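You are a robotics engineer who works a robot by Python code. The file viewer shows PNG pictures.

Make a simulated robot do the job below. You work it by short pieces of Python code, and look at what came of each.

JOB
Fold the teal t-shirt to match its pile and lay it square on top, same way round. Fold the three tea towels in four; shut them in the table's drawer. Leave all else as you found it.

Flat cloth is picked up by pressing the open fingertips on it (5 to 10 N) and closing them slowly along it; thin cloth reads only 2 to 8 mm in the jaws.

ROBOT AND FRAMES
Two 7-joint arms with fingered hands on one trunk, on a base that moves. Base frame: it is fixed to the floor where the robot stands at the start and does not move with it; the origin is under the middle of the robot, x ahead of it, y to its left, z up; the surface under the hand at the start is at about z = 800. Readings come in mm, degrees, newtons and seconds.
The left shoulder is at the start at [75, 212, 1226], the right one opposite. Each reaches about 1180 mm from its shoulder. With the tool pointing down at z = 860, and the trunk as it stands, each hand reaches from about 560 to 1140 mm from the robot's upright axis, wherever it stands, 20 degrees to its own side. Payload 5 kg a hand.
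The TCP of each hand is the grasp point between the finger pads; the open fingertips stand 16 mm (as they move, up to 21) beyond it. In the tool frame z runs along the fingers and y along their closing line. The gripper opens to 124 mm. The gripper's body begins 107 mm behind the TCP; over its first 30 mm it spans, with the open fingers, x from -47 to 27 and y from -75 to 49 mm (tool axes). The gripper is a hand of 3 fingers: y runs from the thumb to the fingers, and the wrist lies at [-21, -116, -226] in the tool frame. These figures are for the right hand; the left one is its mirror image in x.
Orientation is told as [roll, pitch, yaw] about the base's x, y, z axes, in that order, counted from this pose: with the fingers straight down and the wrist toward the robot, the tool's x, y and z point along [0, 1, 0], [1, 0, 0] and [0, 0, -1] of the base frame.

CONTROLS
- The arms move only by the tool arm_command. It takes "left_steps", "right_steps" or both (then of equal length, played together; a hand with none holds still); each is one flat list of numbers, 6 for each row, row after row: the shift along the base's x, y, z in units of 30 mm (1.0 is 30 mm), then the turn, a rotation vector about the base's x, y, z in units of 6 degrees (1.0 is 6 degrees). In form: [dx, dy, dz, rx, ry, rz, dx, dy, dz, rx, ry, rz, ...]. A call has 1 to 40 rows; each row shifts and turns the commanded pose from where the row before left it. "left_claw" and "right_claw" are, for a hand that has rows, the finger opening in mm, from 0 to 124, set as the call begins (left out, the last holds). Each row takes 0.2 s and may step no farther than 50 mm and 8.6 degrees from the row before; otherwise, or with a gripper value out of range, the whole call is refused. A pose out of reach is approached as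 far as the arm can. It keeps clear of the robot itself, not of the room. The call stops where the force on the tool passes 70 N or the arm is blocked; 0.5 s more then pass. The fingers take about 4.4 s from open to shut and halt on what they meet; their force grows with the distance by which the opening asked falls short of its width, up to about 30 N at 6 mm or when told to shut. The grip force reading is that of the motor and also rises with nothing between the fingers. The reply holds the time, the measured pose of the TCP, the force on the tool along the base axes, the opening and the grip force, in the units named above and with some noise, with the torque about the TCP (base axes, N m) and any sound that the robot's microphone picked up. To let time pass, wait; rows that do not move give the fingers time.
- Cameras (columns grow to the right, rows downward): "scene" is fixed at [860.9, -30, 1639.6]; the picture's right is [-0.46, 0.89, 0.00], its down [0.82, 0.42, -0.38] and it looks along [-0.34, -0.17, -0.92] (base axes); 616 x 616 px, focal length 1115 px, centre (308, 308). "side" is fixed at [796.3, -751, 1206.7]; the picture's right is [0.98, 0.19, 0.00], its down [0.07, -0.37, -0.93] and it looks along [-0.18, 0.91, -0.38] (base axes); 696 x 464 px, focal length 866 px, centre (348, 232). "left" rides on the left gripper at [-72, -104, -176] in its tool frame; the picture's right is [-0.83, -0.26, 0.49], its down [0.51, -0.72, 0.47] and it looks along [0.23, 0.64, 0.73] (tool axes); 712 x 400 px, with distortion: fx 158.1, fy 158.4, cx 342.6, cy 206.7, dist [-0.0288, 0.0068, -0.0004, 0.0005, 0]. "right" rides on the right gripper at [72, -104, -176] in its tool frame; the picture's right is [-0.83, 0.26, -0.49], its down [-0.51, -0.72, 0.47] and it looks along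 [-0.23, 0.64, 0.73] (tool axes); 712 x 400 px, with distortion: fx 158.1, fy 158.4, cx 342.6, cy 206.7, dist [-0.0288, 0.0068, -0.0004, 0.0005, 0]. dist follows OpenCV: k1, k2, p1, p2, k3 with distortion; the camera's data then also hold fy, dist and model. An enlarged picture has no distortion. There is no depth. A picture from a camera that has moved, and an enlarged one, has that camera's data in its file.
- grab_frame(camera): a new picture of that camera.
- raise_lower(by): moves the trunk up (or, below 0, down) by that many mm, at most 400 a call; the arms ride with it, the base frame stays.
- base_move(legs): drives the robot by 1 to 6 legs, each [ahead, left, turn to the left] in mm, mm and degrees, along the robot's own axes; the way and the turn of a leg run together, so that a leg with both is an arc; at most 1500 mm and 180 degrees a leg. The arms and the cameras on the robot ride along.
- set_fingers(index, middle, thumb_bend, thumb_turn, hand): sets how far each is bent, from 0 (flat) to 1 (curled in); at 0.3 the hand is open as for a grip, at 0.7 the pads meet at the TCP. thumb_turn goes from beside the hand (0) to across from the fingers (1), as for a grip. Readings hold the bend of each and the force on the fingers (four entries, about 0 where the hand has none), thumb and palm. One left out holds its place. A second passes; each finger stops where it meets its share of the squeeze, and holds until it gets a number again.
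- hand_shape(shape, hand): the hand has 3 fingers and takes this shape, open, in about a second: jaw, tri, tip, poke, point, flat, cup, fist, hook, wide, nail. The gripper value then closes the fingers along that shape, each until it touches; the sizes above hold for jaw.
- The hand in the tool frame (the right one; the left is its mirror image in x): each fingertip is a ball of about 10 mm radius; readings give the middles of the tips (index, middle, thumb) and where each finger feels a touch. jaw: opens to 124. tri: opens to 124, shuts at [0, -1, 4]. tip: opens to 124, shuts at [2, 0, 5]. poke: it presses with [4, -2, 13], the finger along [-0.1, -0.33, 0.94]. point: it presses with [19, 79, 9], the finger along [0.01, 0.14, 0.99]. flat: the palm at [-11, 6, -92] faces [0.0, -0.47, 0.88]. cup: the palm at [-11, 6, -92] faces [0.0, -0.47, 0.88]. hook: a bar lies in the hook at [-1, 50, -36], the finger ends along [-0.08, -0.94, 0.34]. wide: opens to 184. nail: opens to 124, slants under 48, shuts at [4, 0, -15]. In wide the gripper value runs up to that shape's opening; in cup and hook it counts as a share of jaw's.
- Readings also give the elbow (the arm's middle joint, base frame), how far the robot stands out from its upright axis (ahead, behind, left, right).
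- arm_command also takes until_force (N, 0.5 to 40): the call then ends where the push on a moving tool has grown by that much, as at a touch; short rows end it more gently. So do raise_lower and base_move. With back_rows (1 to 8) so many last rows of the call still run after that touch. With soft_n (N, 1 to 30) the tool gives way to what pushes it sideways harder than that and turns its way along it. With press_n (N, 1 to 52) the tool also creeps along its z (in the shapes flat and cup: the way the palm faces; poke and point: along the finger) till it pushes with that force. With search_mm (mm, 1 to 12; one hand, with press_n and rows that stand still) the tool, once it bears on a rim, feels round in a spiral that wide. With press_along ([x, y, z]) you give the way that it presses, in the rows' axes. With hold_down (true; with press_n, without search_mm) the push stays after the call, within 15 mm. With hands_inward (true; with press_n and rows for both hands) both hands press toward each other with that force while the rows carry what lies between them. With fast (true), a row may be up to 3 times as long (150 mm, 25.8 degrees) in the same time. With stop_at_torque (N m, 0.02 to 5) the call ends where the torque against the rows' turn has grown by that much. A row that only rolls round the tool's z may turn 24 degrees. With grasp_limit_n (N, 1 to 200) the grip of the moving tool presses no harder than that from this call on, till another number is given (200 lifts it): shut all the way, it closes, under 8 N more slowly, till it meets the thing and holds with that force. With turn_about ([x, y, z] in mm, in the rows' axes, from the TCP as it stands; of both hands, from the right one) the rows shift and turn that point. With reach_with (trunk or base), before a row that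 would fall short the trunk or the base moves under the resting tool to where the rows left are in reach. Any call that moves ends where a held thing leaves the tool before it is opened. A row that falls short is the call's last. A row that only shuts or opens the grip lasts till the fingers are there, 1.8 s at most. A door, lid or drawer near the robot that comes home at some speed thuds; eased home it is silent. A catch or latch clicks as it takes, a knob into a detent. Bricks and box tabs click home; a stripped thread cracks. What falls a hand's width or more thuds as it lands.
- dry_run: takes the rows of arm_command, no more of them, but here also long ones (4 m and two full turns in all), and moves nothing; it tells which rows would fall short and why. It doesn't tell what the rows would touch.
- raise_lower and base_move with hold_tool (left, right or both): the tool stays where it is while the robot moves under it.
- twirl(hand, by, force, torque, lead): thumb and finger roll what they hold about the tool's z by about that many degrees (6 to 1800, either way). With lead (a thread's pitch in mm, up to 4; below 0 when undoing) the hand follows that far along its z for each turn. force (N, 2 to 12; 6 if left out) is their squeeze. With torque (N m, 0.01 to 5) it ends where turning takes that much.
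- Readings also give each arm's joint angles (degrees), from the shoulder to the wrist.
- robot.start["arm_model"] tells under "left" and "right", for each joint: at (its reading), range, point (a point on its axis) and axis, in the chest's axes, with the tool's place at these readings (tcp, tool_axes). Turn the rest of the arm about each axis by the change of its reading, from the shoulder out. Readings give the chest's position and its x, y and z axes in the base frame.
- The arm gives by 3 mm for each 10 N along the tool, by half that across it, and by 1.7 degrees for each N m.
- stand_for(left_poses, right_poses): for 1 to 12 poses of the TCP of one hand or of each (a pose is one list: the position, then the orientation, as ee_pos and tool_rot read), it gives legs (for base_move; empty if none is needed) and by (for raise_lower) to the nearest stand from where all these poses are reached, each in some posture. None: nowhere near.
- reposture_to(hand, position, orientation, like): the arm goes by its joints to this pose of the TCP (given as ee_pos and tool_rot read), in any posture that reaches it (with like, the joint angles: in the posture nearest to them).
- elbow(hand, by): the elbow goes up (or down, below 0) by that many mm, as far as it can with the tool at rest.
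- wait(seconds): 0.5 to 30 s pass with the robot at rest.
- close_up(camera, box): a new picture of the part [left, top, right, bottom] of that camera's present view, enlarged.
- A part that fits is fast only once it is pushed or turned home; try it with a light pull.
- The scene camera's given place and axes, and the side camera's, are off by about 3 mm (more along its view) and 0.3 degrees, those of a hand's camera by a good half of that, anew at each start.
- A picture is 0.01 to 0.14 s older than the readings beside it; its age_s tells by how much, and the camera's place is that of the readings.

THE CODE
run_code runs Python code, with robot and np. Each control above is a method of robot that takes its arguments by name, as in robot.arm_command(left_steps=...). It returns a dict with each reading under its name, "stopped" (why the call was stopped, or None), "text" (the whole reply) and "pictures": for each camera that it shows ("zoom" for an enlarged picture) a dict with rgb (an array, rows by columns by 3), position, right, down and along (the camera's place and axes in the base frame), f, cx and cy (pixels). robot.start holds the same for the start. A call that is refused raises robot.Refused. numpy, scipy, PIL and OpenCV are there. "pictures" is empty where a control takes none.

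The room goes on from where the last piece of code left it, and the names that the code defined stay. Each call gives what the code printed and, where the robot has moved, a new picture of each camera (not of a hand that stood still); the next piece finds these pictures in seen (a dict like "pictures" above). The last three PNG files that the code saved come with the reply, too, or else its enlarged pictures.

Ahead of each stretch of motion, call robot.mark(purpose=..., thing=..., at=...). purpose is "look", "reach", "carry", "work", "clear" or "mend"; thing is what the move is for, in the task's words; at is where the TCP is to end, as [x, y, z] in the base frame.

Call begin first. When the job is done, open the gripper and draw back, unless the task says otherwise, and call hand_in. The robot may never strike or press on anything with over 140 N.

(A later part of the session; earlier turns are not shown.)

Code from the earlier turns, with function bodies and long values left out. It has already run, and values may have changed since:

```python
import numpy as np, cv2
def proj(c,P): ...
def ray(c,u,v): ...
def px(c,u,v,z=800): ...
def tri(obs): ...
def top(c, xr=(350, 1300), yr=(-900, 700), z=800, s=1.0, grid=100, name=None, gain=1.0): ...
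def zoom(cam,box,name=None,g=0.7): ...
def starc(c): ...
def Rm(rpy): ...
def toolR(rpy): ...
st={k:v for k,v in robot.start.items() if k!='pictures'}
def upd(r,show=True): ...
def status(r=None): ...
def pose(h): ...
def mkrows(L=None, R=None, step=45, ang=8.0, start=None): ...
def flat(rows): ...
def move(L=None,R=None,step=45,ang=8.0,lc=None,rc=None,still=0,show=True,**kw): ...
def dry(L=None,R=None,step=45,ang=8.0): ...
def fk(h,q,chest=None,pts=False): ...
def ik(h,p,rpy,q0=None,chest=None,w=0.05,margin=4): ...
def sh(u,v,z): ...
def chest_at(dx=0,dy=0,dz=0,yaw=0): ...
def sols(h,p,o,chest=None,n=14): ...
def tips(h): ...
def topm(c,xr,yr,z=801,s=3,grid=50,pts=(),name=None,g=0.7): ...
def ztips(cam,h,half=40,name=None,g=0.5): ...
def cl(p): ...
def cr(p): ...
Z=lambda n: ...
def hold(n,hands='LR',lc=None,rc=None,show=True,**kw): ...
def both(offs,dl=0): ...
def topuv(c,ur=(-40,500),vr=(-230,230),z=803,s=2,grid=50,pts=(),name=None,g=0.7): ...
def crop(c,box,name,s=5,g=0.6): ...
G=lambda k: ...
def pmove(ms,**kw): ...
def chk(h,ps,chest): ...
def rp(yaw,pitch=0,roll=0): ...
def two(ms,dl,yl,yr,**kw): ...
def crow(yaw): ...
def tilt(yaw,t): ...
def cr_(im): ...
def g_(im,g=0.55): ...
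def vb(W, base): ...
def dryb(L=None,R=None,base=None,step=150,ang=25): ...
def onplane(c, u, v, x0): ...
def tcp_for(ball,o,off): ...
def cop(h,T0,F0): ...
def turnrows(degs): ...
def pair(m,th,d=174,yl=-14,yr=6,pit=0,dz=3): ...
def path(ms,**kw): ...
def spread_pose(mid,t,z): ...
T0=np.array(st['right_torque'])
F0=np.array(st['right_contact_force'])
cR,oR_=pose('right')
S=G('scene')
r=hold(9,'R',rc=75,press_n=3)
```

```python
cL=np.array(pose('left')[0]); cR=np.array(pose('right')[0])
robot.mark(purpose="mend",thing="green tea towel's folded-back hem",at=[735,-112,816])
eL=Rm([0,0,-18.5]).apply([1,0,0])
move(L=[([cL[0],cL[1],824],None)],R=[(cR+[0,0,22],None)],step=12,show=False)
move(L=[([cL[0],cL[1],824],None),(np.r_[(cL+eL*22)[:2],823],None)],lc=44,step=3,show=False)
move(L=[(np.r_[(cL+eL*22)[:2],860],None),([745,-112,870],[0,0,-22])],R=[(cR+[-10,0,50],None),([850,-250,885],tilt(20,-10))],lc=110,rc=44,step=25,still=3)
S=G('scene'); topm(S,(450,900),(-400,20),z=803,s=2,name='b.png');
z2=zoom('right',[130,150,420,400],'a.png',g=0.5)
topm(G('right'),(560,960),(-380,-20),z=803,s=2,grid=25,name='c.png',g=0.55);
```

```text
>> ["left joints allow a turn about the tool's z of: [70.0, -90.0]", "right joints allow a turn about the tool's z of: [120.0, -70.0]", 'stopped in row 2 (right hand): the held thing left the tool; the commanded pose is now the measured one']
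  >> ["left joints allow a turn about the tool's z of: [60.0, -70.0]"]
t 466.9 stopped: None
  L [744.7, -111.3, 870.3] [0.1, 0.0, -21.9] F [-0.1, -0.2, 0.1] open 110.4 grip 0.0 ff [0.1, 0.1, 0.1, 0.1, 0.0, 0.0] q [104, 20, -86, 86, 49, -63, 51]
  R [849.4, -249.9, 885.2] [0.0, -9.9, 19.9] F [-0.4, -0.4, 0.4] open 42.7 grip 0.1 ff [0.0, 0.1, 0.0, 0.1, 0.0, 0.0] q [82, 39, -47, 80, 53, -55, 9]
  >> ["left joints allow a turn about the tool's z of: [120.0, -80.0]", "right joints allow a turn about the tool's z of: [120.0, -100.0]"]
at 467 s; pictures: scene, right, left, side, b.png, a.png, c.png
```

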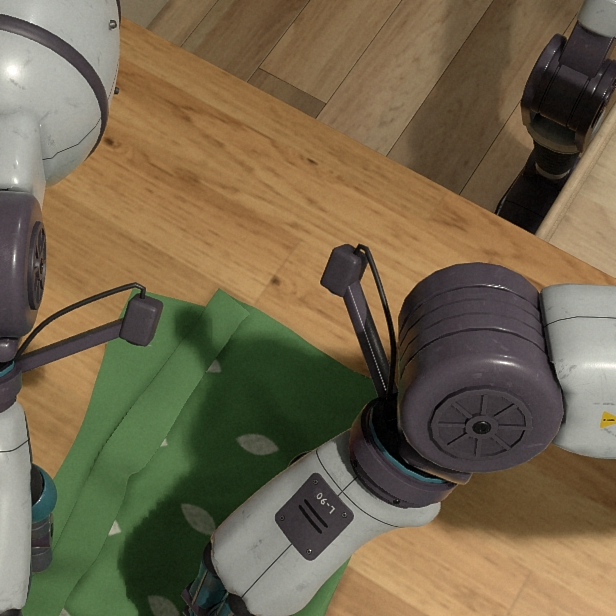

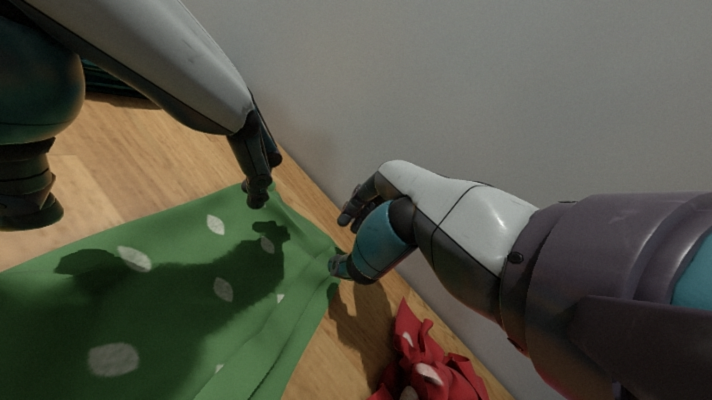

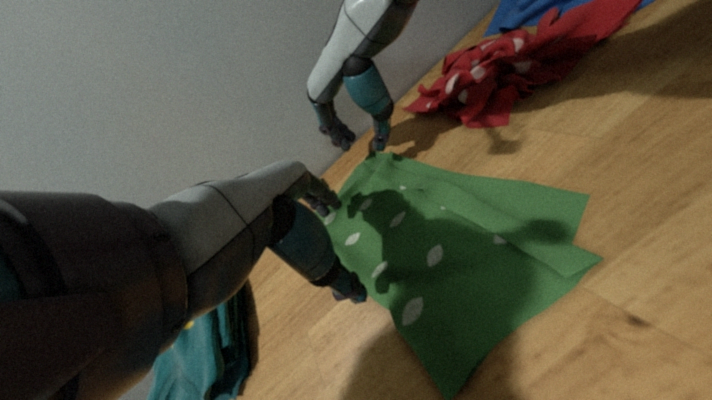

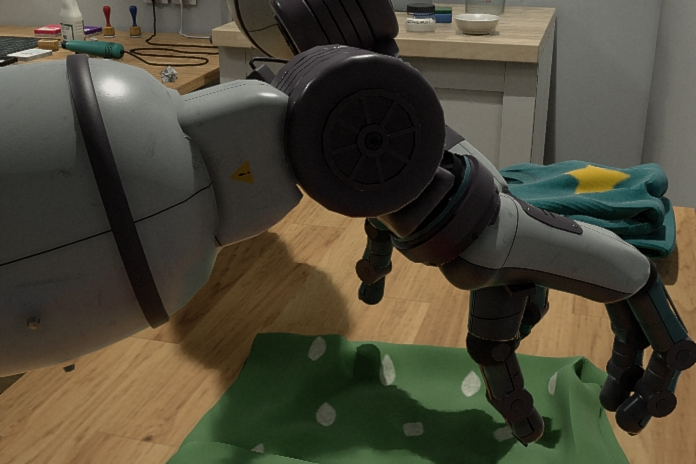

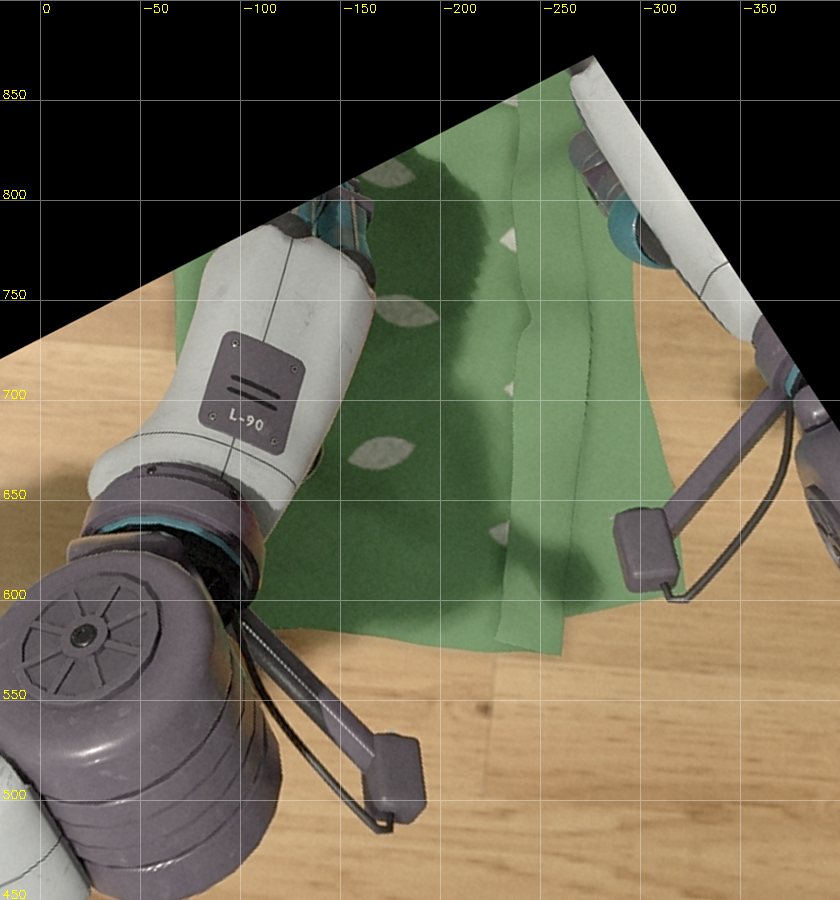

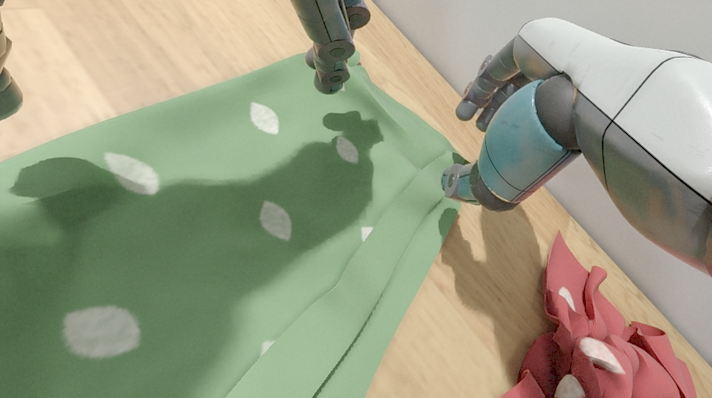

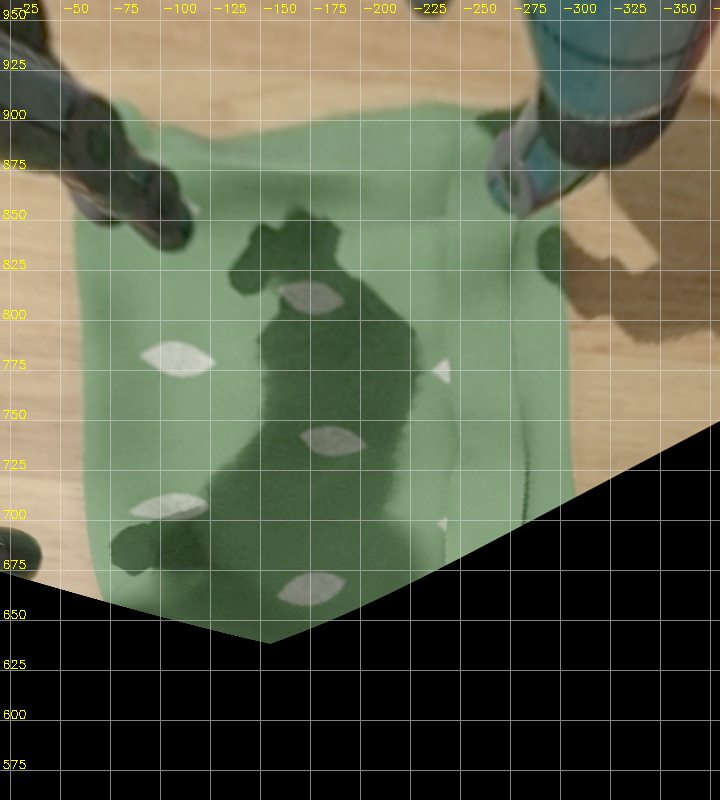

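```python
oR=tilt(20,-10); thumbR=np.array(st['right_fingertips'][2])
pS=tcp_for([835,-251,818],oR,thumbR); pE=tcp_for([843,-333,816],oR,thumbR); print(pS,pE)
move(L=[([745,-118,819],tilt(-15,-1))],R=[(pS+[0,0,4],oR)],step=25,show=False)
hold(4,'L',press_n=10,hold_down=True,show=False); print(pose('left'),st['left_contact_force'])
move(R=[(pS,oR)],still=4,press_n=4,show=False); print(pose('right'),st['right_contact_force'])
z2=zoom('right',[260,180,400,340],'a.png',g=0.5)
cR=np.array(pose('right')[0])
move(R=[(cR+(pE-pS)*[1,1,0],None)],step=9,press_n=4)
z3=zoom('right',[200,150,400,360],'b.png',g=0.5)
z6=zoom('left',[370,70,650,260],'c.png',g=0.5)
```

```text
[ 863.61994763 -239.62543096  825.96666661] [ 871.61994763 -321.62543096  823.96666661]
  >> ["left joints allow a turn about the tool's z of: [120.0, -70.0]", "right joints allow a turn about the tool's z of: [70.0, -80.0]"]
(array([ 745. , -118.2,  813.6]), array([  0.1,  -0.9, -15.3])) [0.3, 0.4, 9.8]
  >> ["right joints allow a turn about the tool's z of: [70.0, -80.0]"]
(array([ 863.4, -239. ,  827.5]), array([  0. , -10.1,  20.2])) [-0.5, 0.0, 3.7]
t 473.4 stopped: None
  L [744.3, -118.8, 813.9] [0.2, -1.0, -15.3] F [-0.1, 0.1, 7.9] open 109.9 grip 0.1 ff [0.0, 0.0, 0.1, 0.0, 0.0, 0.0] q [100, 18, -87, 84, 41, -64, 60]
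  R [871.7, -321.4, 825.6] [0.0, -10.3, 20.2] F [1.0, -0.1, 3.3] open 39.2 grip 0.1 ff [0.0, 0.0, 0.0, 0.0, 2.8, 0.1] q [80, 39, -45, 69, 60, -48, -4]
  >> ["right joints allow a turn about the tool's z of: [150.0, -70.0]"]
at 474 s; pictures: scene, right, left, side, a.png, b.png, c.png
```

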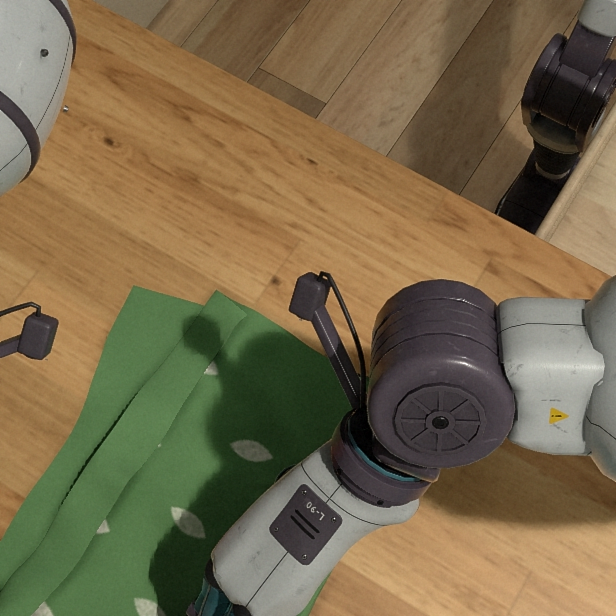

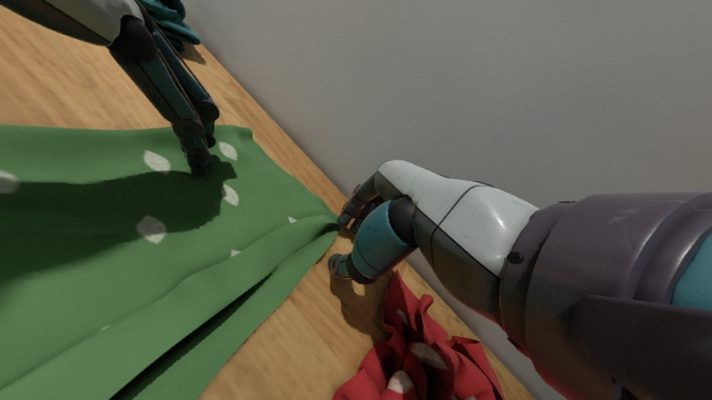

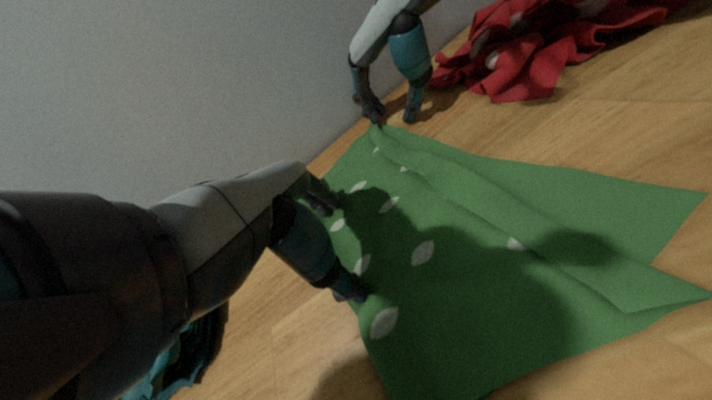

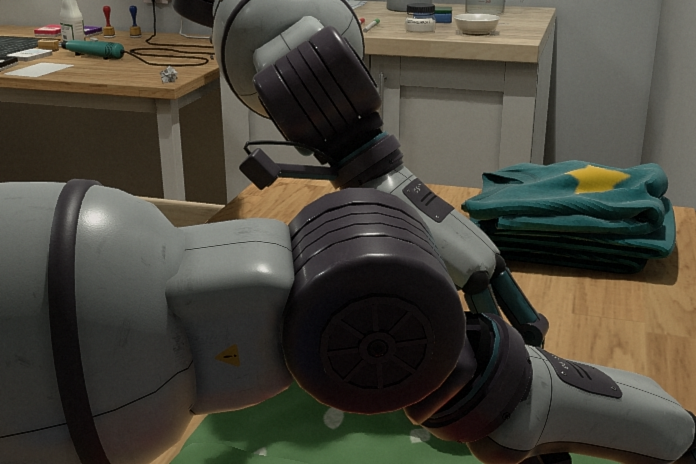

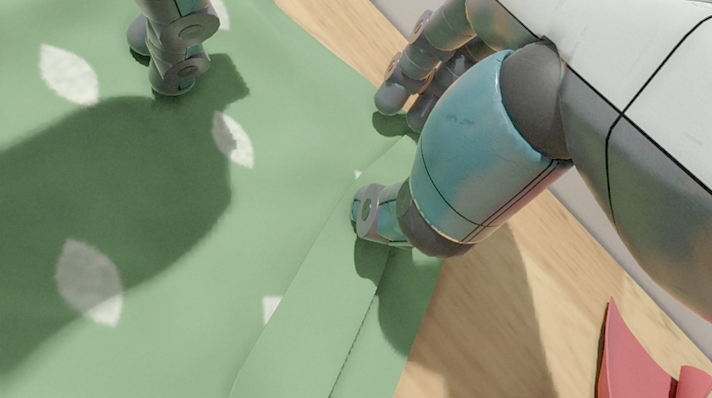

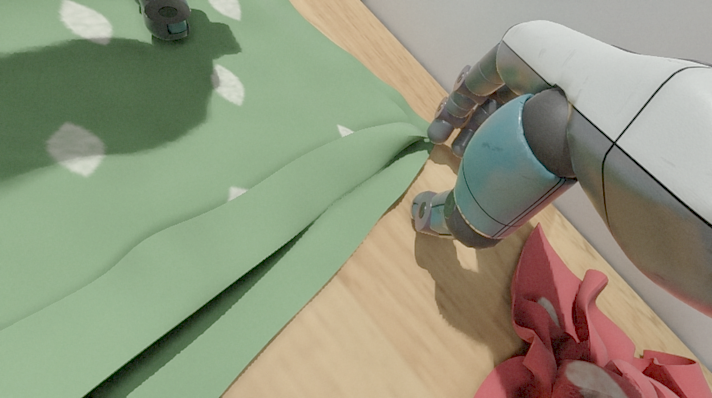

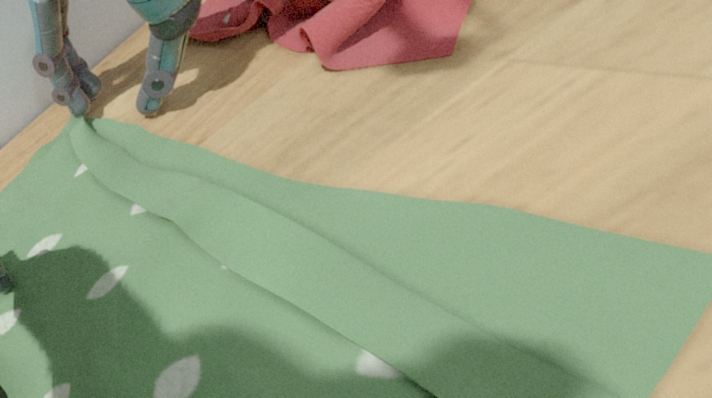

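```python
status()
from PIL import Image
for c in ['scene','side','right']:
    r=robot.grab_frame(camera=c)
    p=r['pictures'][c]
    Image.fromarray(p['rgb']).save(f'/tmp/now_{c}.png')
```

```text
t 473.4 stopped: None
  L [744.3, -118.8, 813.9] [0.2, -1.0, -15.3] F [-0.1, 0.1, 7.9] open 109.9 grip 0.1 ff [0.0, 0.0, 0.1, 0.0, 0.0, 0.0] q [100, 18, -87, 84, 41, -64, 60]
  R [871.7, -321.4, 825.6] [0.0, -10.3, 20.2] F [1.0, -0.1, 3.3] open 39.2 grip 0.1 ff [0.0, 0.0, 0.0, 0.0, 2.8, 0.1] q [80, 39, -45, 69, 60, -48, -4]
at 474 s; pictures: now_scene.png, now_side.png, now_right.png
```

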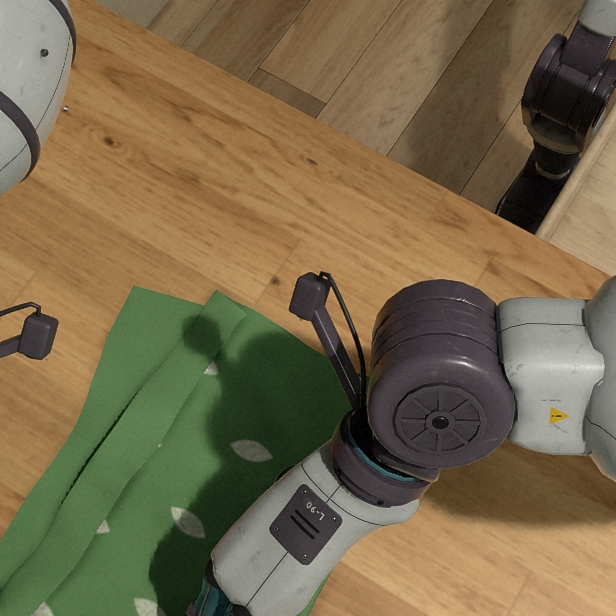

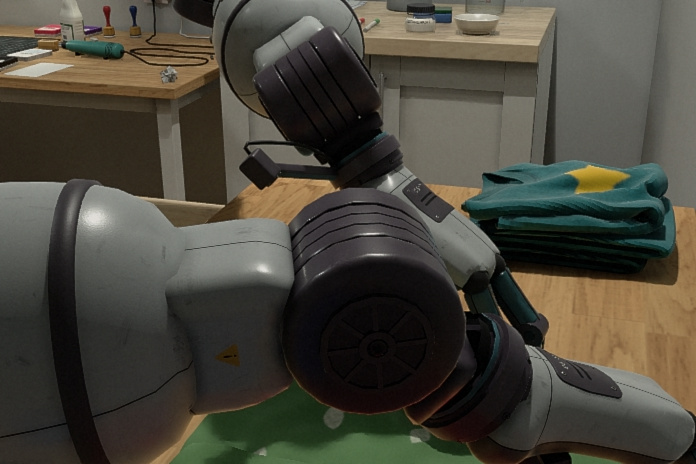

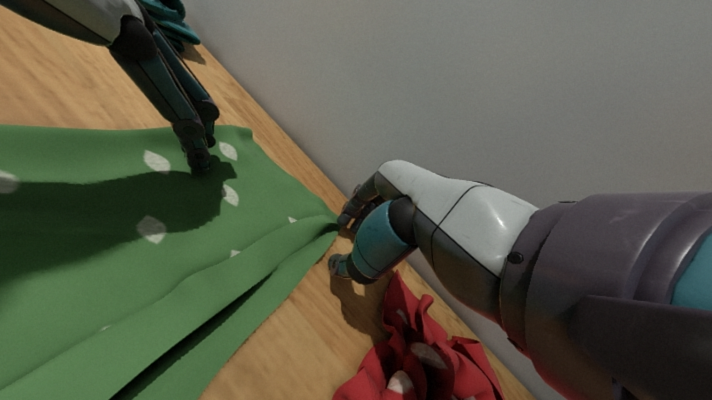

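```python
zr=zoom('right',[230,130,410,310],'/tmp/a.png')
zl=zoom('left',[150,50,550,400],'/tmp/b.png')
sc=G('scene')
im=topm(sc,(500,950),(-420,0),z=803,s=2,grid=50,name='/tmp/c.png')
print(tips('right').round(0), tips('left').round(0))
```

```text
[[ 899. -303.  826.]
 [ 906. -324.  826.]
 [ 845. -331.  817.]] [[ 803. -145.  810.]
 [ 812. -121.  810.]
 [ 680. -101.  810.]]
at 474 s; pictures: a.png, b.png, c.png
```

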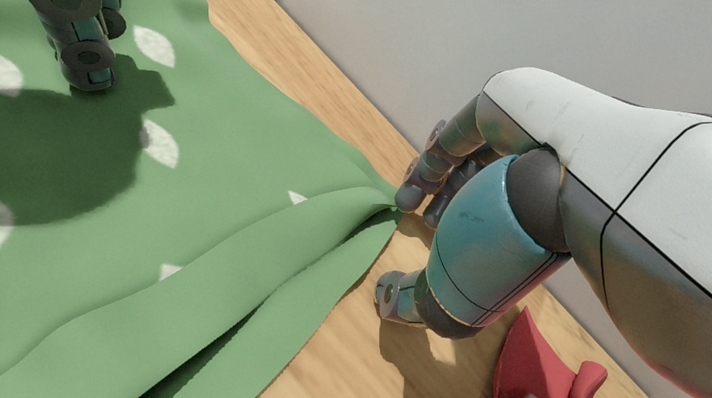

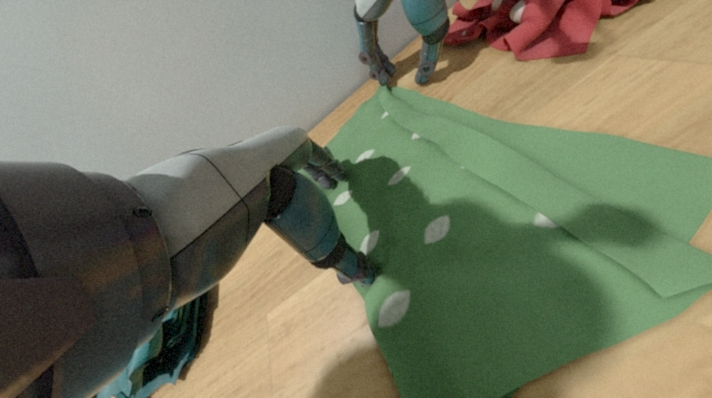

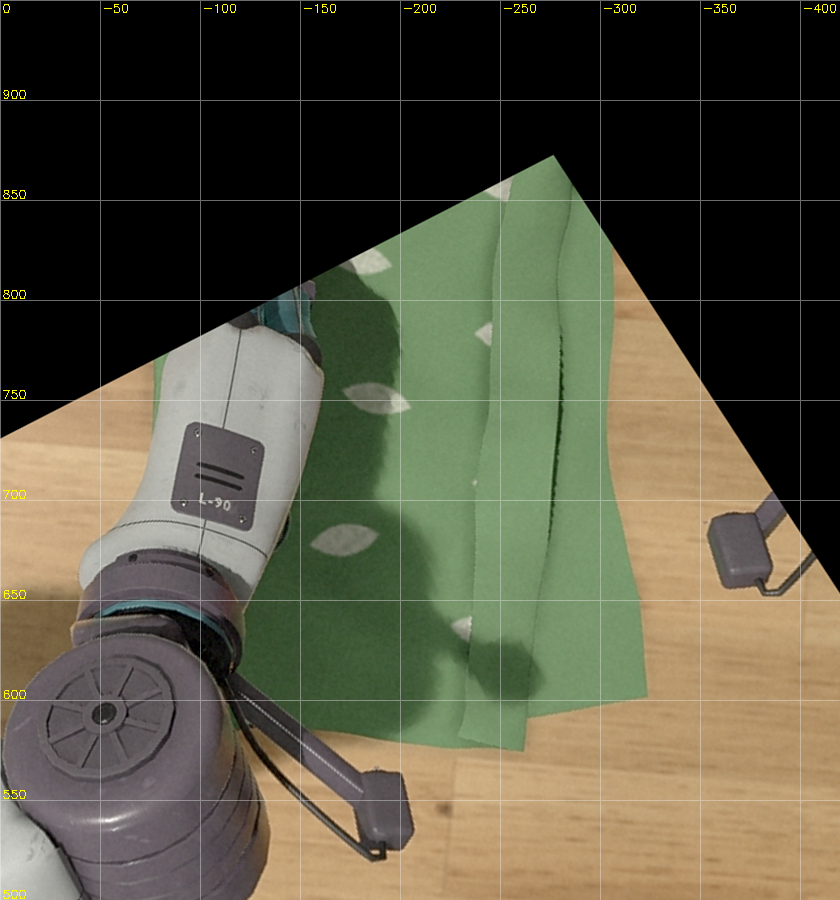

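```python
zr=zoom('right',[0,90,400,400]); zl=zoom('left',[280,40,712,400])
a=topm(zr,(550,980),(-400,0),z=804,s=2,grid=50,name='/tmp/a.png')
b=topm(zl,(550,980),(-400,0),z=804,s=2,grid=50,name='/tmp/b.png')
zs=zoom('side',[150,300,696,464],'/tmp/c.png')
```

```text
at 474 s; pictures: a.png, b.png, c.png
```

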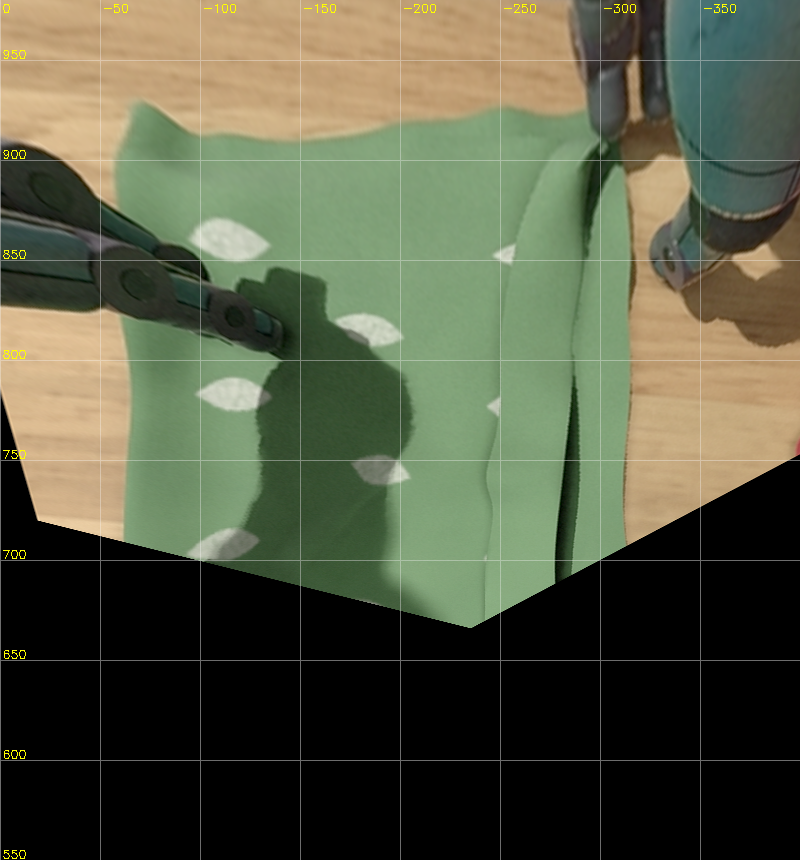

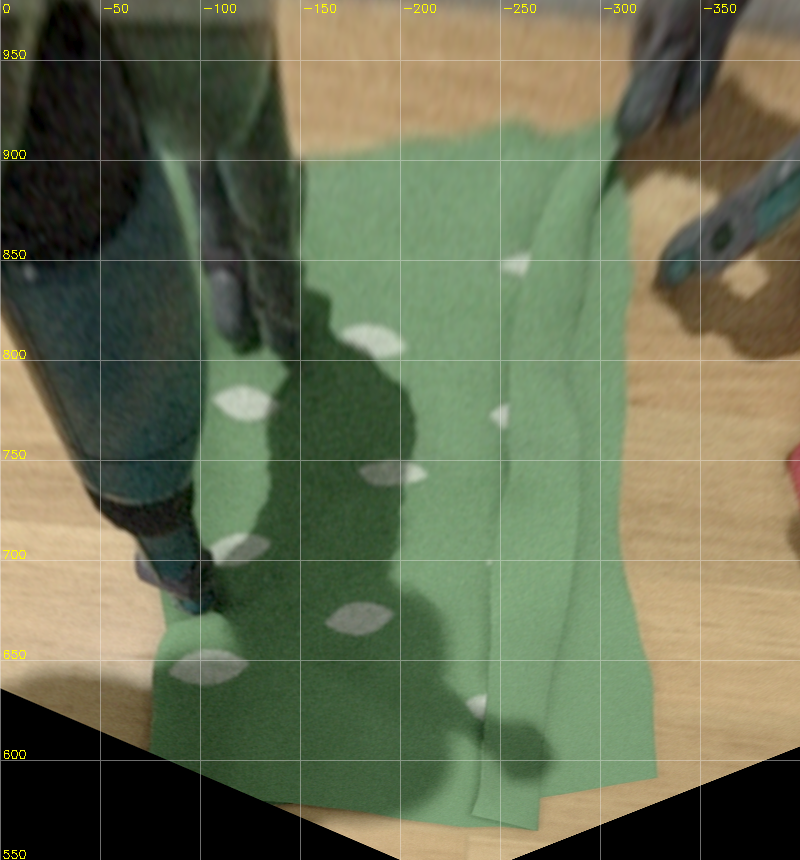

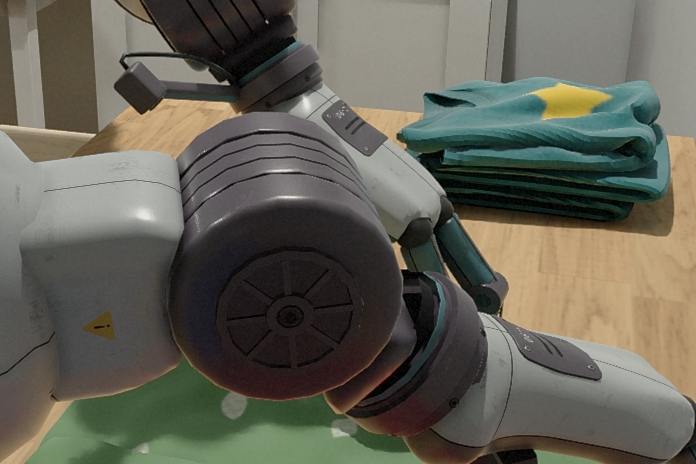

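```python
WL=[((742,-118,840),None),((660,-108,870),(0,0,-55)),((603,-104,850),(0,0,-90))]
WR=[((872,-318,850),None),((880,-200,875),(0,0,50)),((888,-95,854),(0,0,78))]
r=dryb(WL,WR)
WL2=WL+[((603,-104,816),None),((600,-190,1060),None),((560,-230,1060),None),((540,-120,930),None),((540,-20,830),None)]
WR2=WR+[((888,-95,820),None),((885,-181,1064),None),((845,-221,1064),None),((825,-111,934),None),((825,-11,834),None)]
r=dryb(WL2,WR2)
```

```text
5 ['every row is in reach']
12 ['every row is in reach']
at 474 s; pictures: scene, side
```

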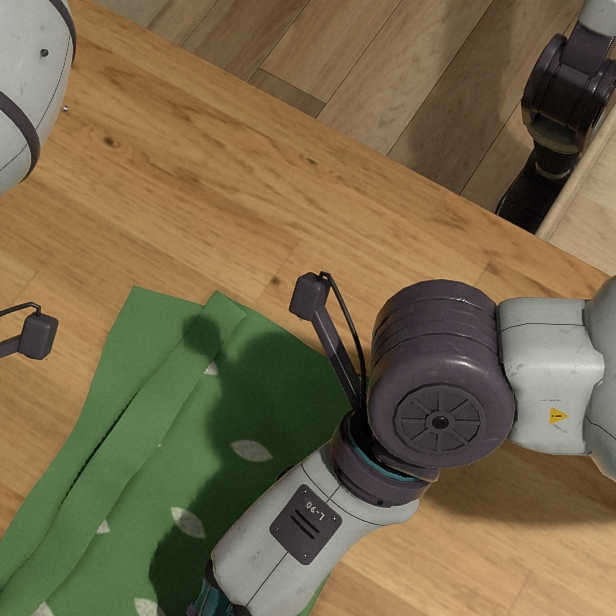

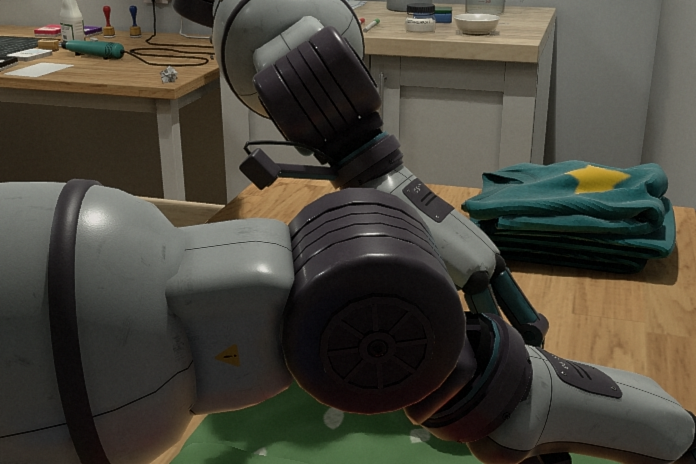

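```python
robot.mark(purpose='mend',thing='green tea towel',at=[603,-104,850])
move(WL[:1],WR[:1],show=False)
move(WL[1:],WR[1:],lc=48,rc=48)
zl=zoom('left',[130,30,560,400]); zr=zoom('right',[150,30,580,400])
a=topm(zl,(520,760),(-360,0),z=806,s=2.4,grid=20,name='/tmp/a.png',pts=[t[:2] for t in tips('left')])
b=topm(zr,(740,980),(-360,0),z=806,s=2.4,grid=20,name='/tmp/b.png',pts=[t[:2] for t in tips('right')])
```

```text
>> ["left joints allow a turn about the tool's z of: [130.0, -130.0]", "right joints allow a turn about the tool's z of: [150.0, -70.0]"]
t 477.8 stopped: None
  L [603.5, -103.2, 849.3] [-0.2, -0.4, -90.1] F [-0.3, -0.1, 0.4] open 47.0 grip 0.1 ff [0.1, 0.0, 0.0, 0.1, 0.0, 0.1] q [103, 27, -87, 93, 95, -53, -31]
  R [886.9, -94.5, 853.8] [-0.1, 0.1, 78.0] F [0.0, -0.5, 0.6] open 46.2 grip 0.0 ff [0.0, 0.1, 0.1, 0.0, 0.0, 0.1] q [100, 10, -48, 28, 83, -77, -71]
  >> ["left joints allow a turn about the tool's z of: [90.0, -110.0]", "right joints allow a turn about the tool's z of: [120.0, 0.0]"]
at 478 s; pictures: scene, right, left, side, a.png, b.png
```

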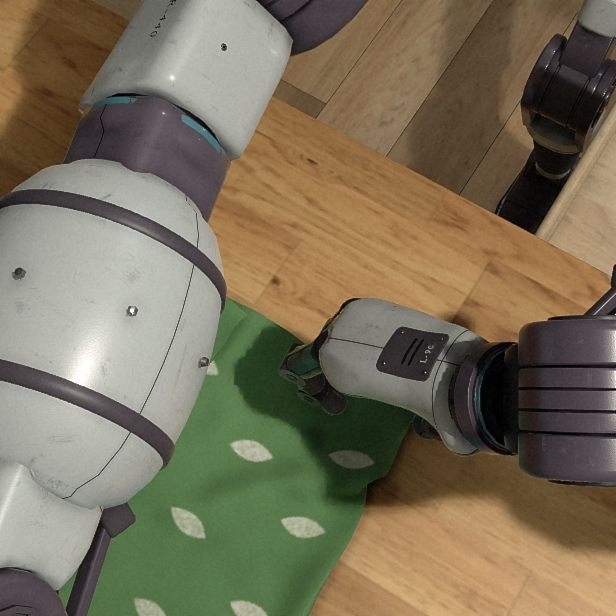

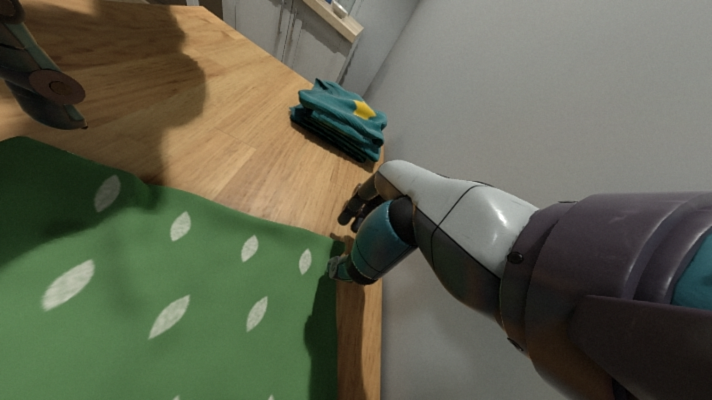

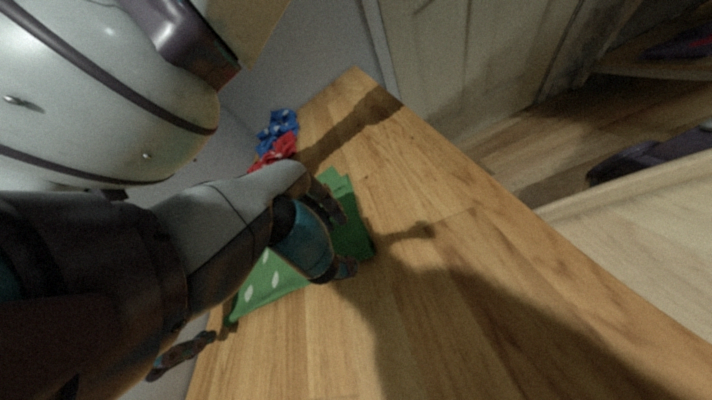

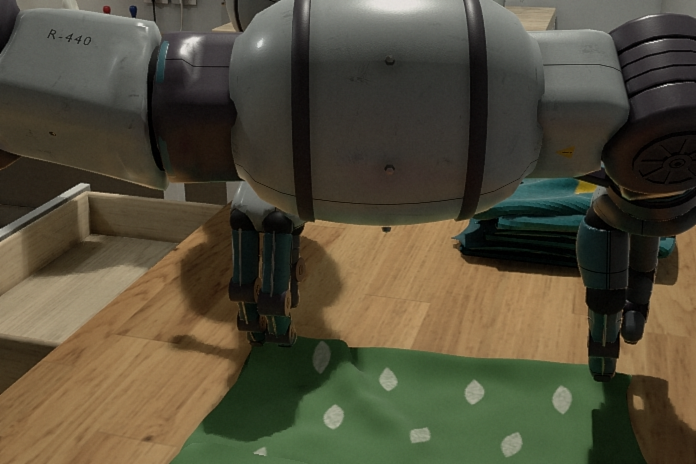

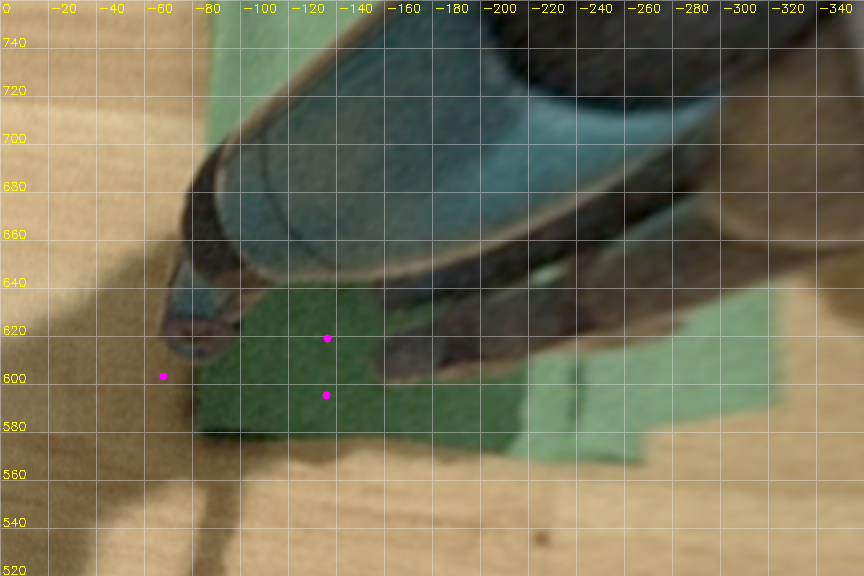

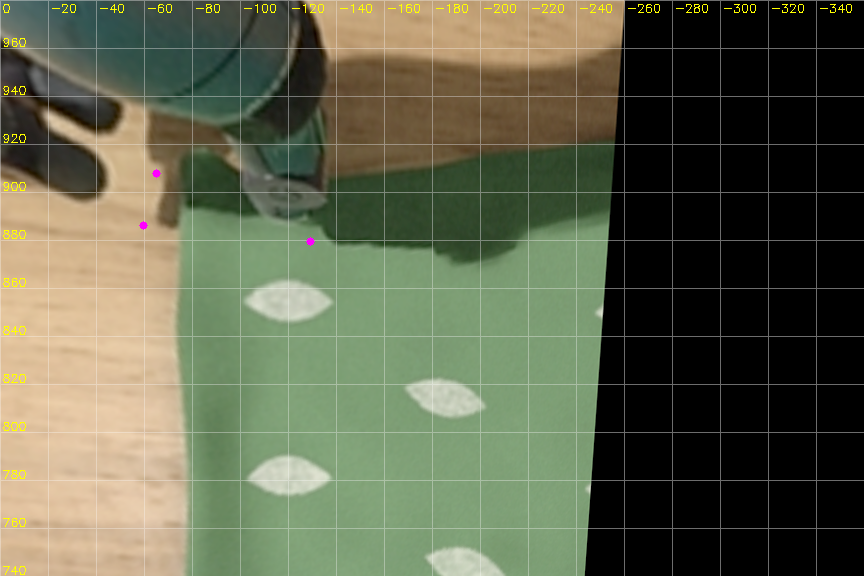

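```python
robot.mark(purpose='reach',thing='green tea towel',at=[600,-122,816])
move([((600,-122,825),(0,0,-90))],[((881,-117,830),(0,0,82))],show=False)
r=hold(4,press_n=7)
```

```text
>> ["left joints allow a turn about the tool's z of: [80.0, -120.0]", "right joints allow a turn about the tool's z of: [120.0, 0.0]"]
t 480.5 stopped: None
  L [599.4, -123.7, 815.6] [0.0, 0.2, -90.1] F [-0.4, 0.3, 1.5] open 47.0 grip 0.1 ff [0.0, 0.1, 0.0, 0.1, 0.0, 0.0] q [101, 25, -88, 91, 92, -52, -31]
  R [881.9, -117.7, 821.1] [-0.1, 0.0, 82.1] F [-0.6, -0.2, 3.2] open 47.0 grip 0.1 ff [0.0, 0.0, 0.0, 0.0, 0.1, 0.0] q [102, 8, -47, 18, 84, -78, -82]
at 481 s; pictures: scene, right, left, side
```

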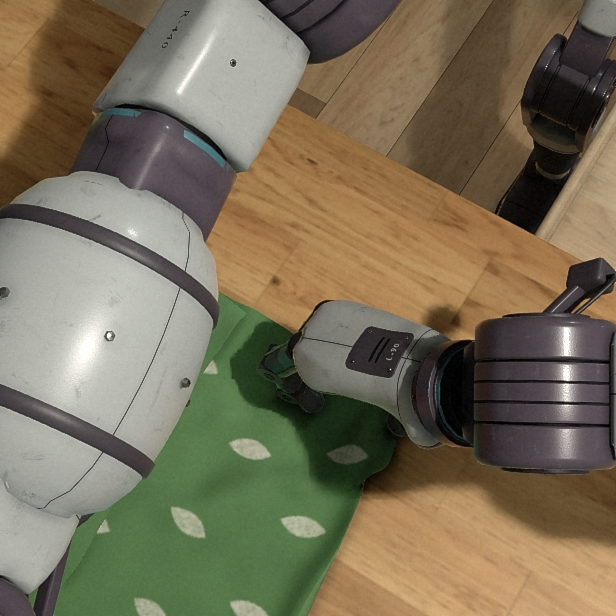

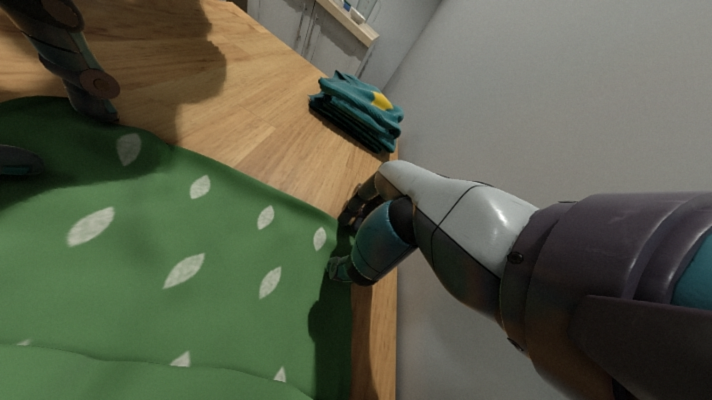

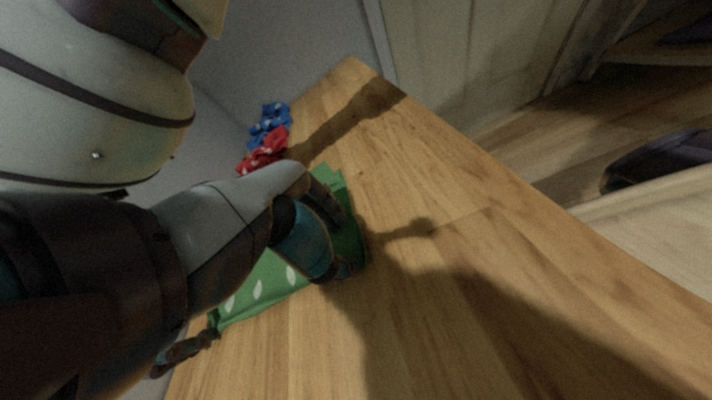

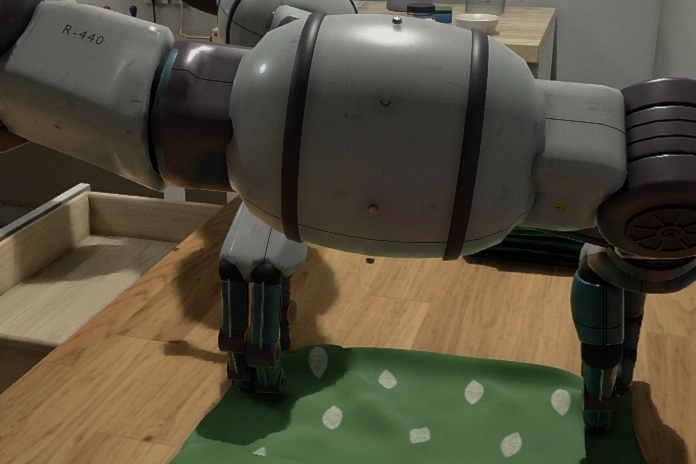

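```python
robot.mark(purpose='work',thing='green tea towel',at=[600,-122,814])
r=hold(3,press_n=8)
print(st['left_torque'],st['right_torque'])
r=hold(10,lc=0,rc=0,press_n=8)
zoom('side',[200,290,696,464],'/tmp/a.png')
zoom('left',[290,170,410,300],'/tmp/b.png'); zoom('right',[290,180,410,310],'/tmp/c.png')
```

```text
t 481.7 stopped: None
  L [599.1, -124.3, 814.5] [0.1, -0.2, -90.1] F [0.1, 0.4, 7.7] open 47.8 grip 0.1 ff [0.0, 0.0, 0.1, 0.0, 0.0, 0.0] q [100, 25, -88, 90, 92, -52, -31]
  R [881.8, -117.5, 821.0] [-0.3, 0.0, 82.1] F [0.1, -0.4, 7.4] open 47.0 grip 0.0 ff [0.1, 0.0, 0.0, 0.1, 0.0, 0.0] q [102, 8, -47, 17, 84, -78, -83]
[-0.12, -0.03, 0.06] [-0.05, -0.06, -0.02]
t 486.4 stopped: None
  L [599.8, -123.5, 814.9] [0.2, 0.1, -90.1] F [1.3, 0.9, 9.7] open 2.7 grip 30.0 ff [0.0, 0.1, 0.1, 0.0, 0.1, 0.1] q [101, 25, -88, 90, 92, -52, -31]
  R [881.8, -118.3, 820.9] [-0.3, 0.1, 82.1] F [-0.6, -1.1, 6.6] open 0.0 grip 30.0 ff [0.0, 0.0, 0.0, 0.1, 0.1, 0.0] q [102, 8, -47, 17, 83, -78, -83]
at 486 s; pictures: scene, right, left, side, a.png, b.png, c.png
```

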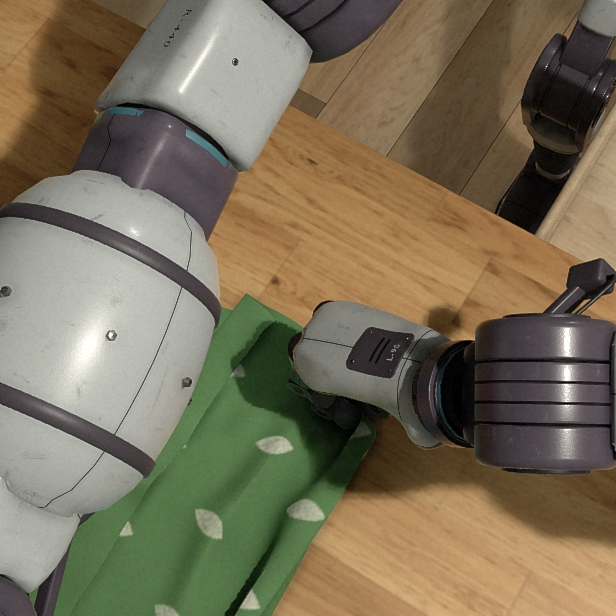

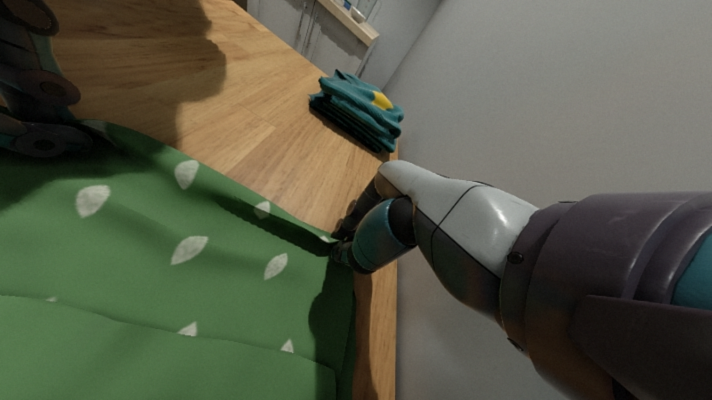

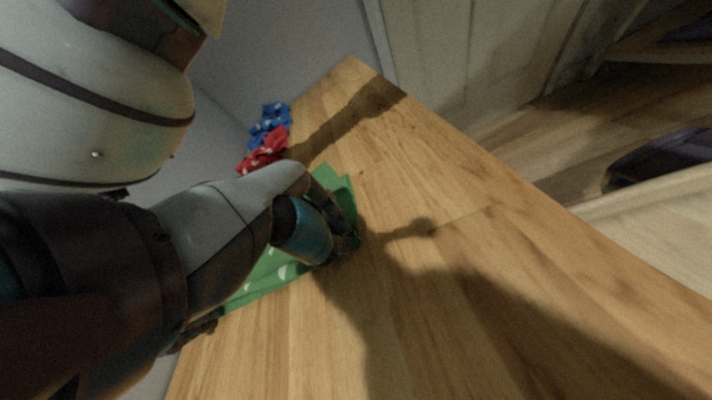

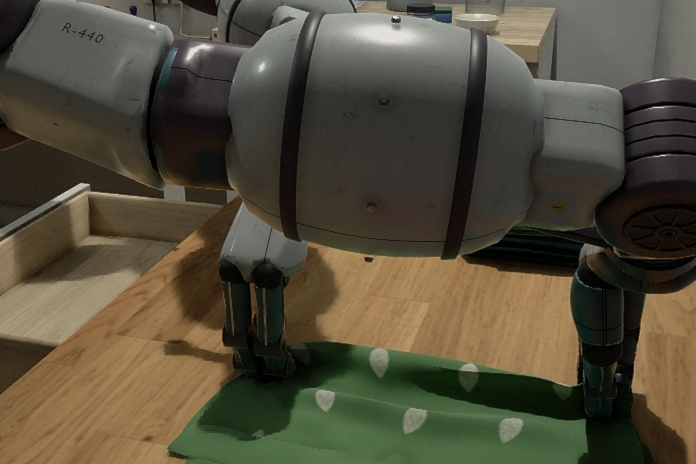

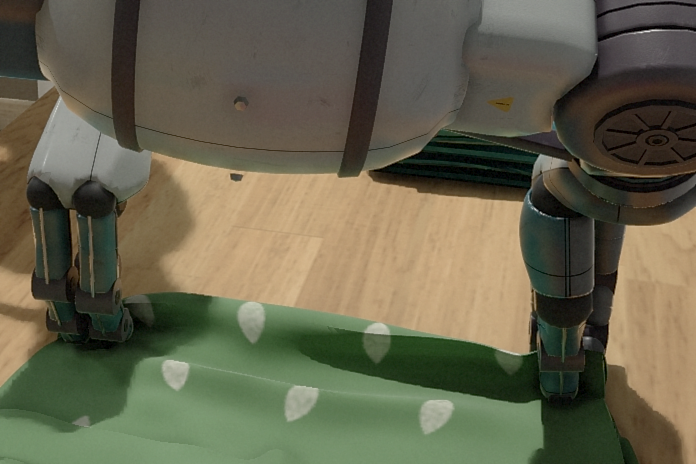

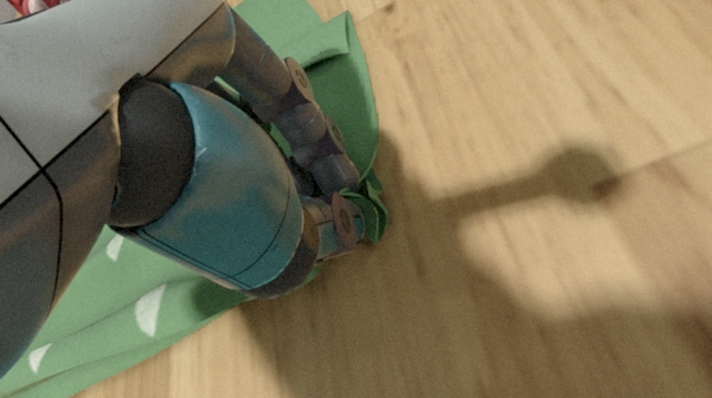

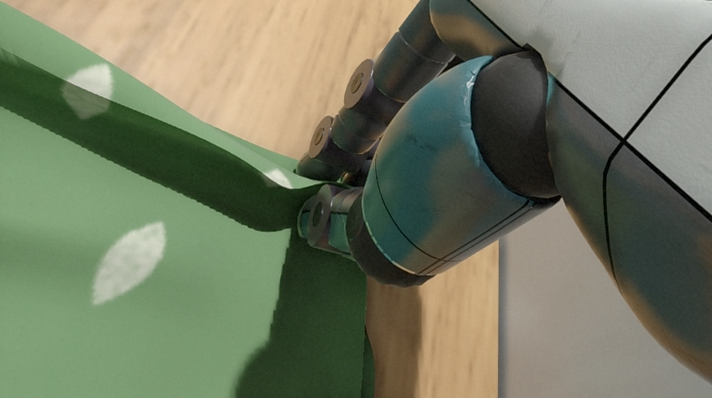

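```python
zl=zoom('left',[280,140,400,260])
a=topm(zl,(520,760),(-360,-60),z=803,s=2.8,grid=20,name='/tmp/a.png')
zr=zoom('right',[0,100,400,400],'/tmp/b.png')
zoom('left',[330,215,380,265],'/tmp/c.png')
```

```text
at 486 s; pictures: a.png, b.png, c.png
```

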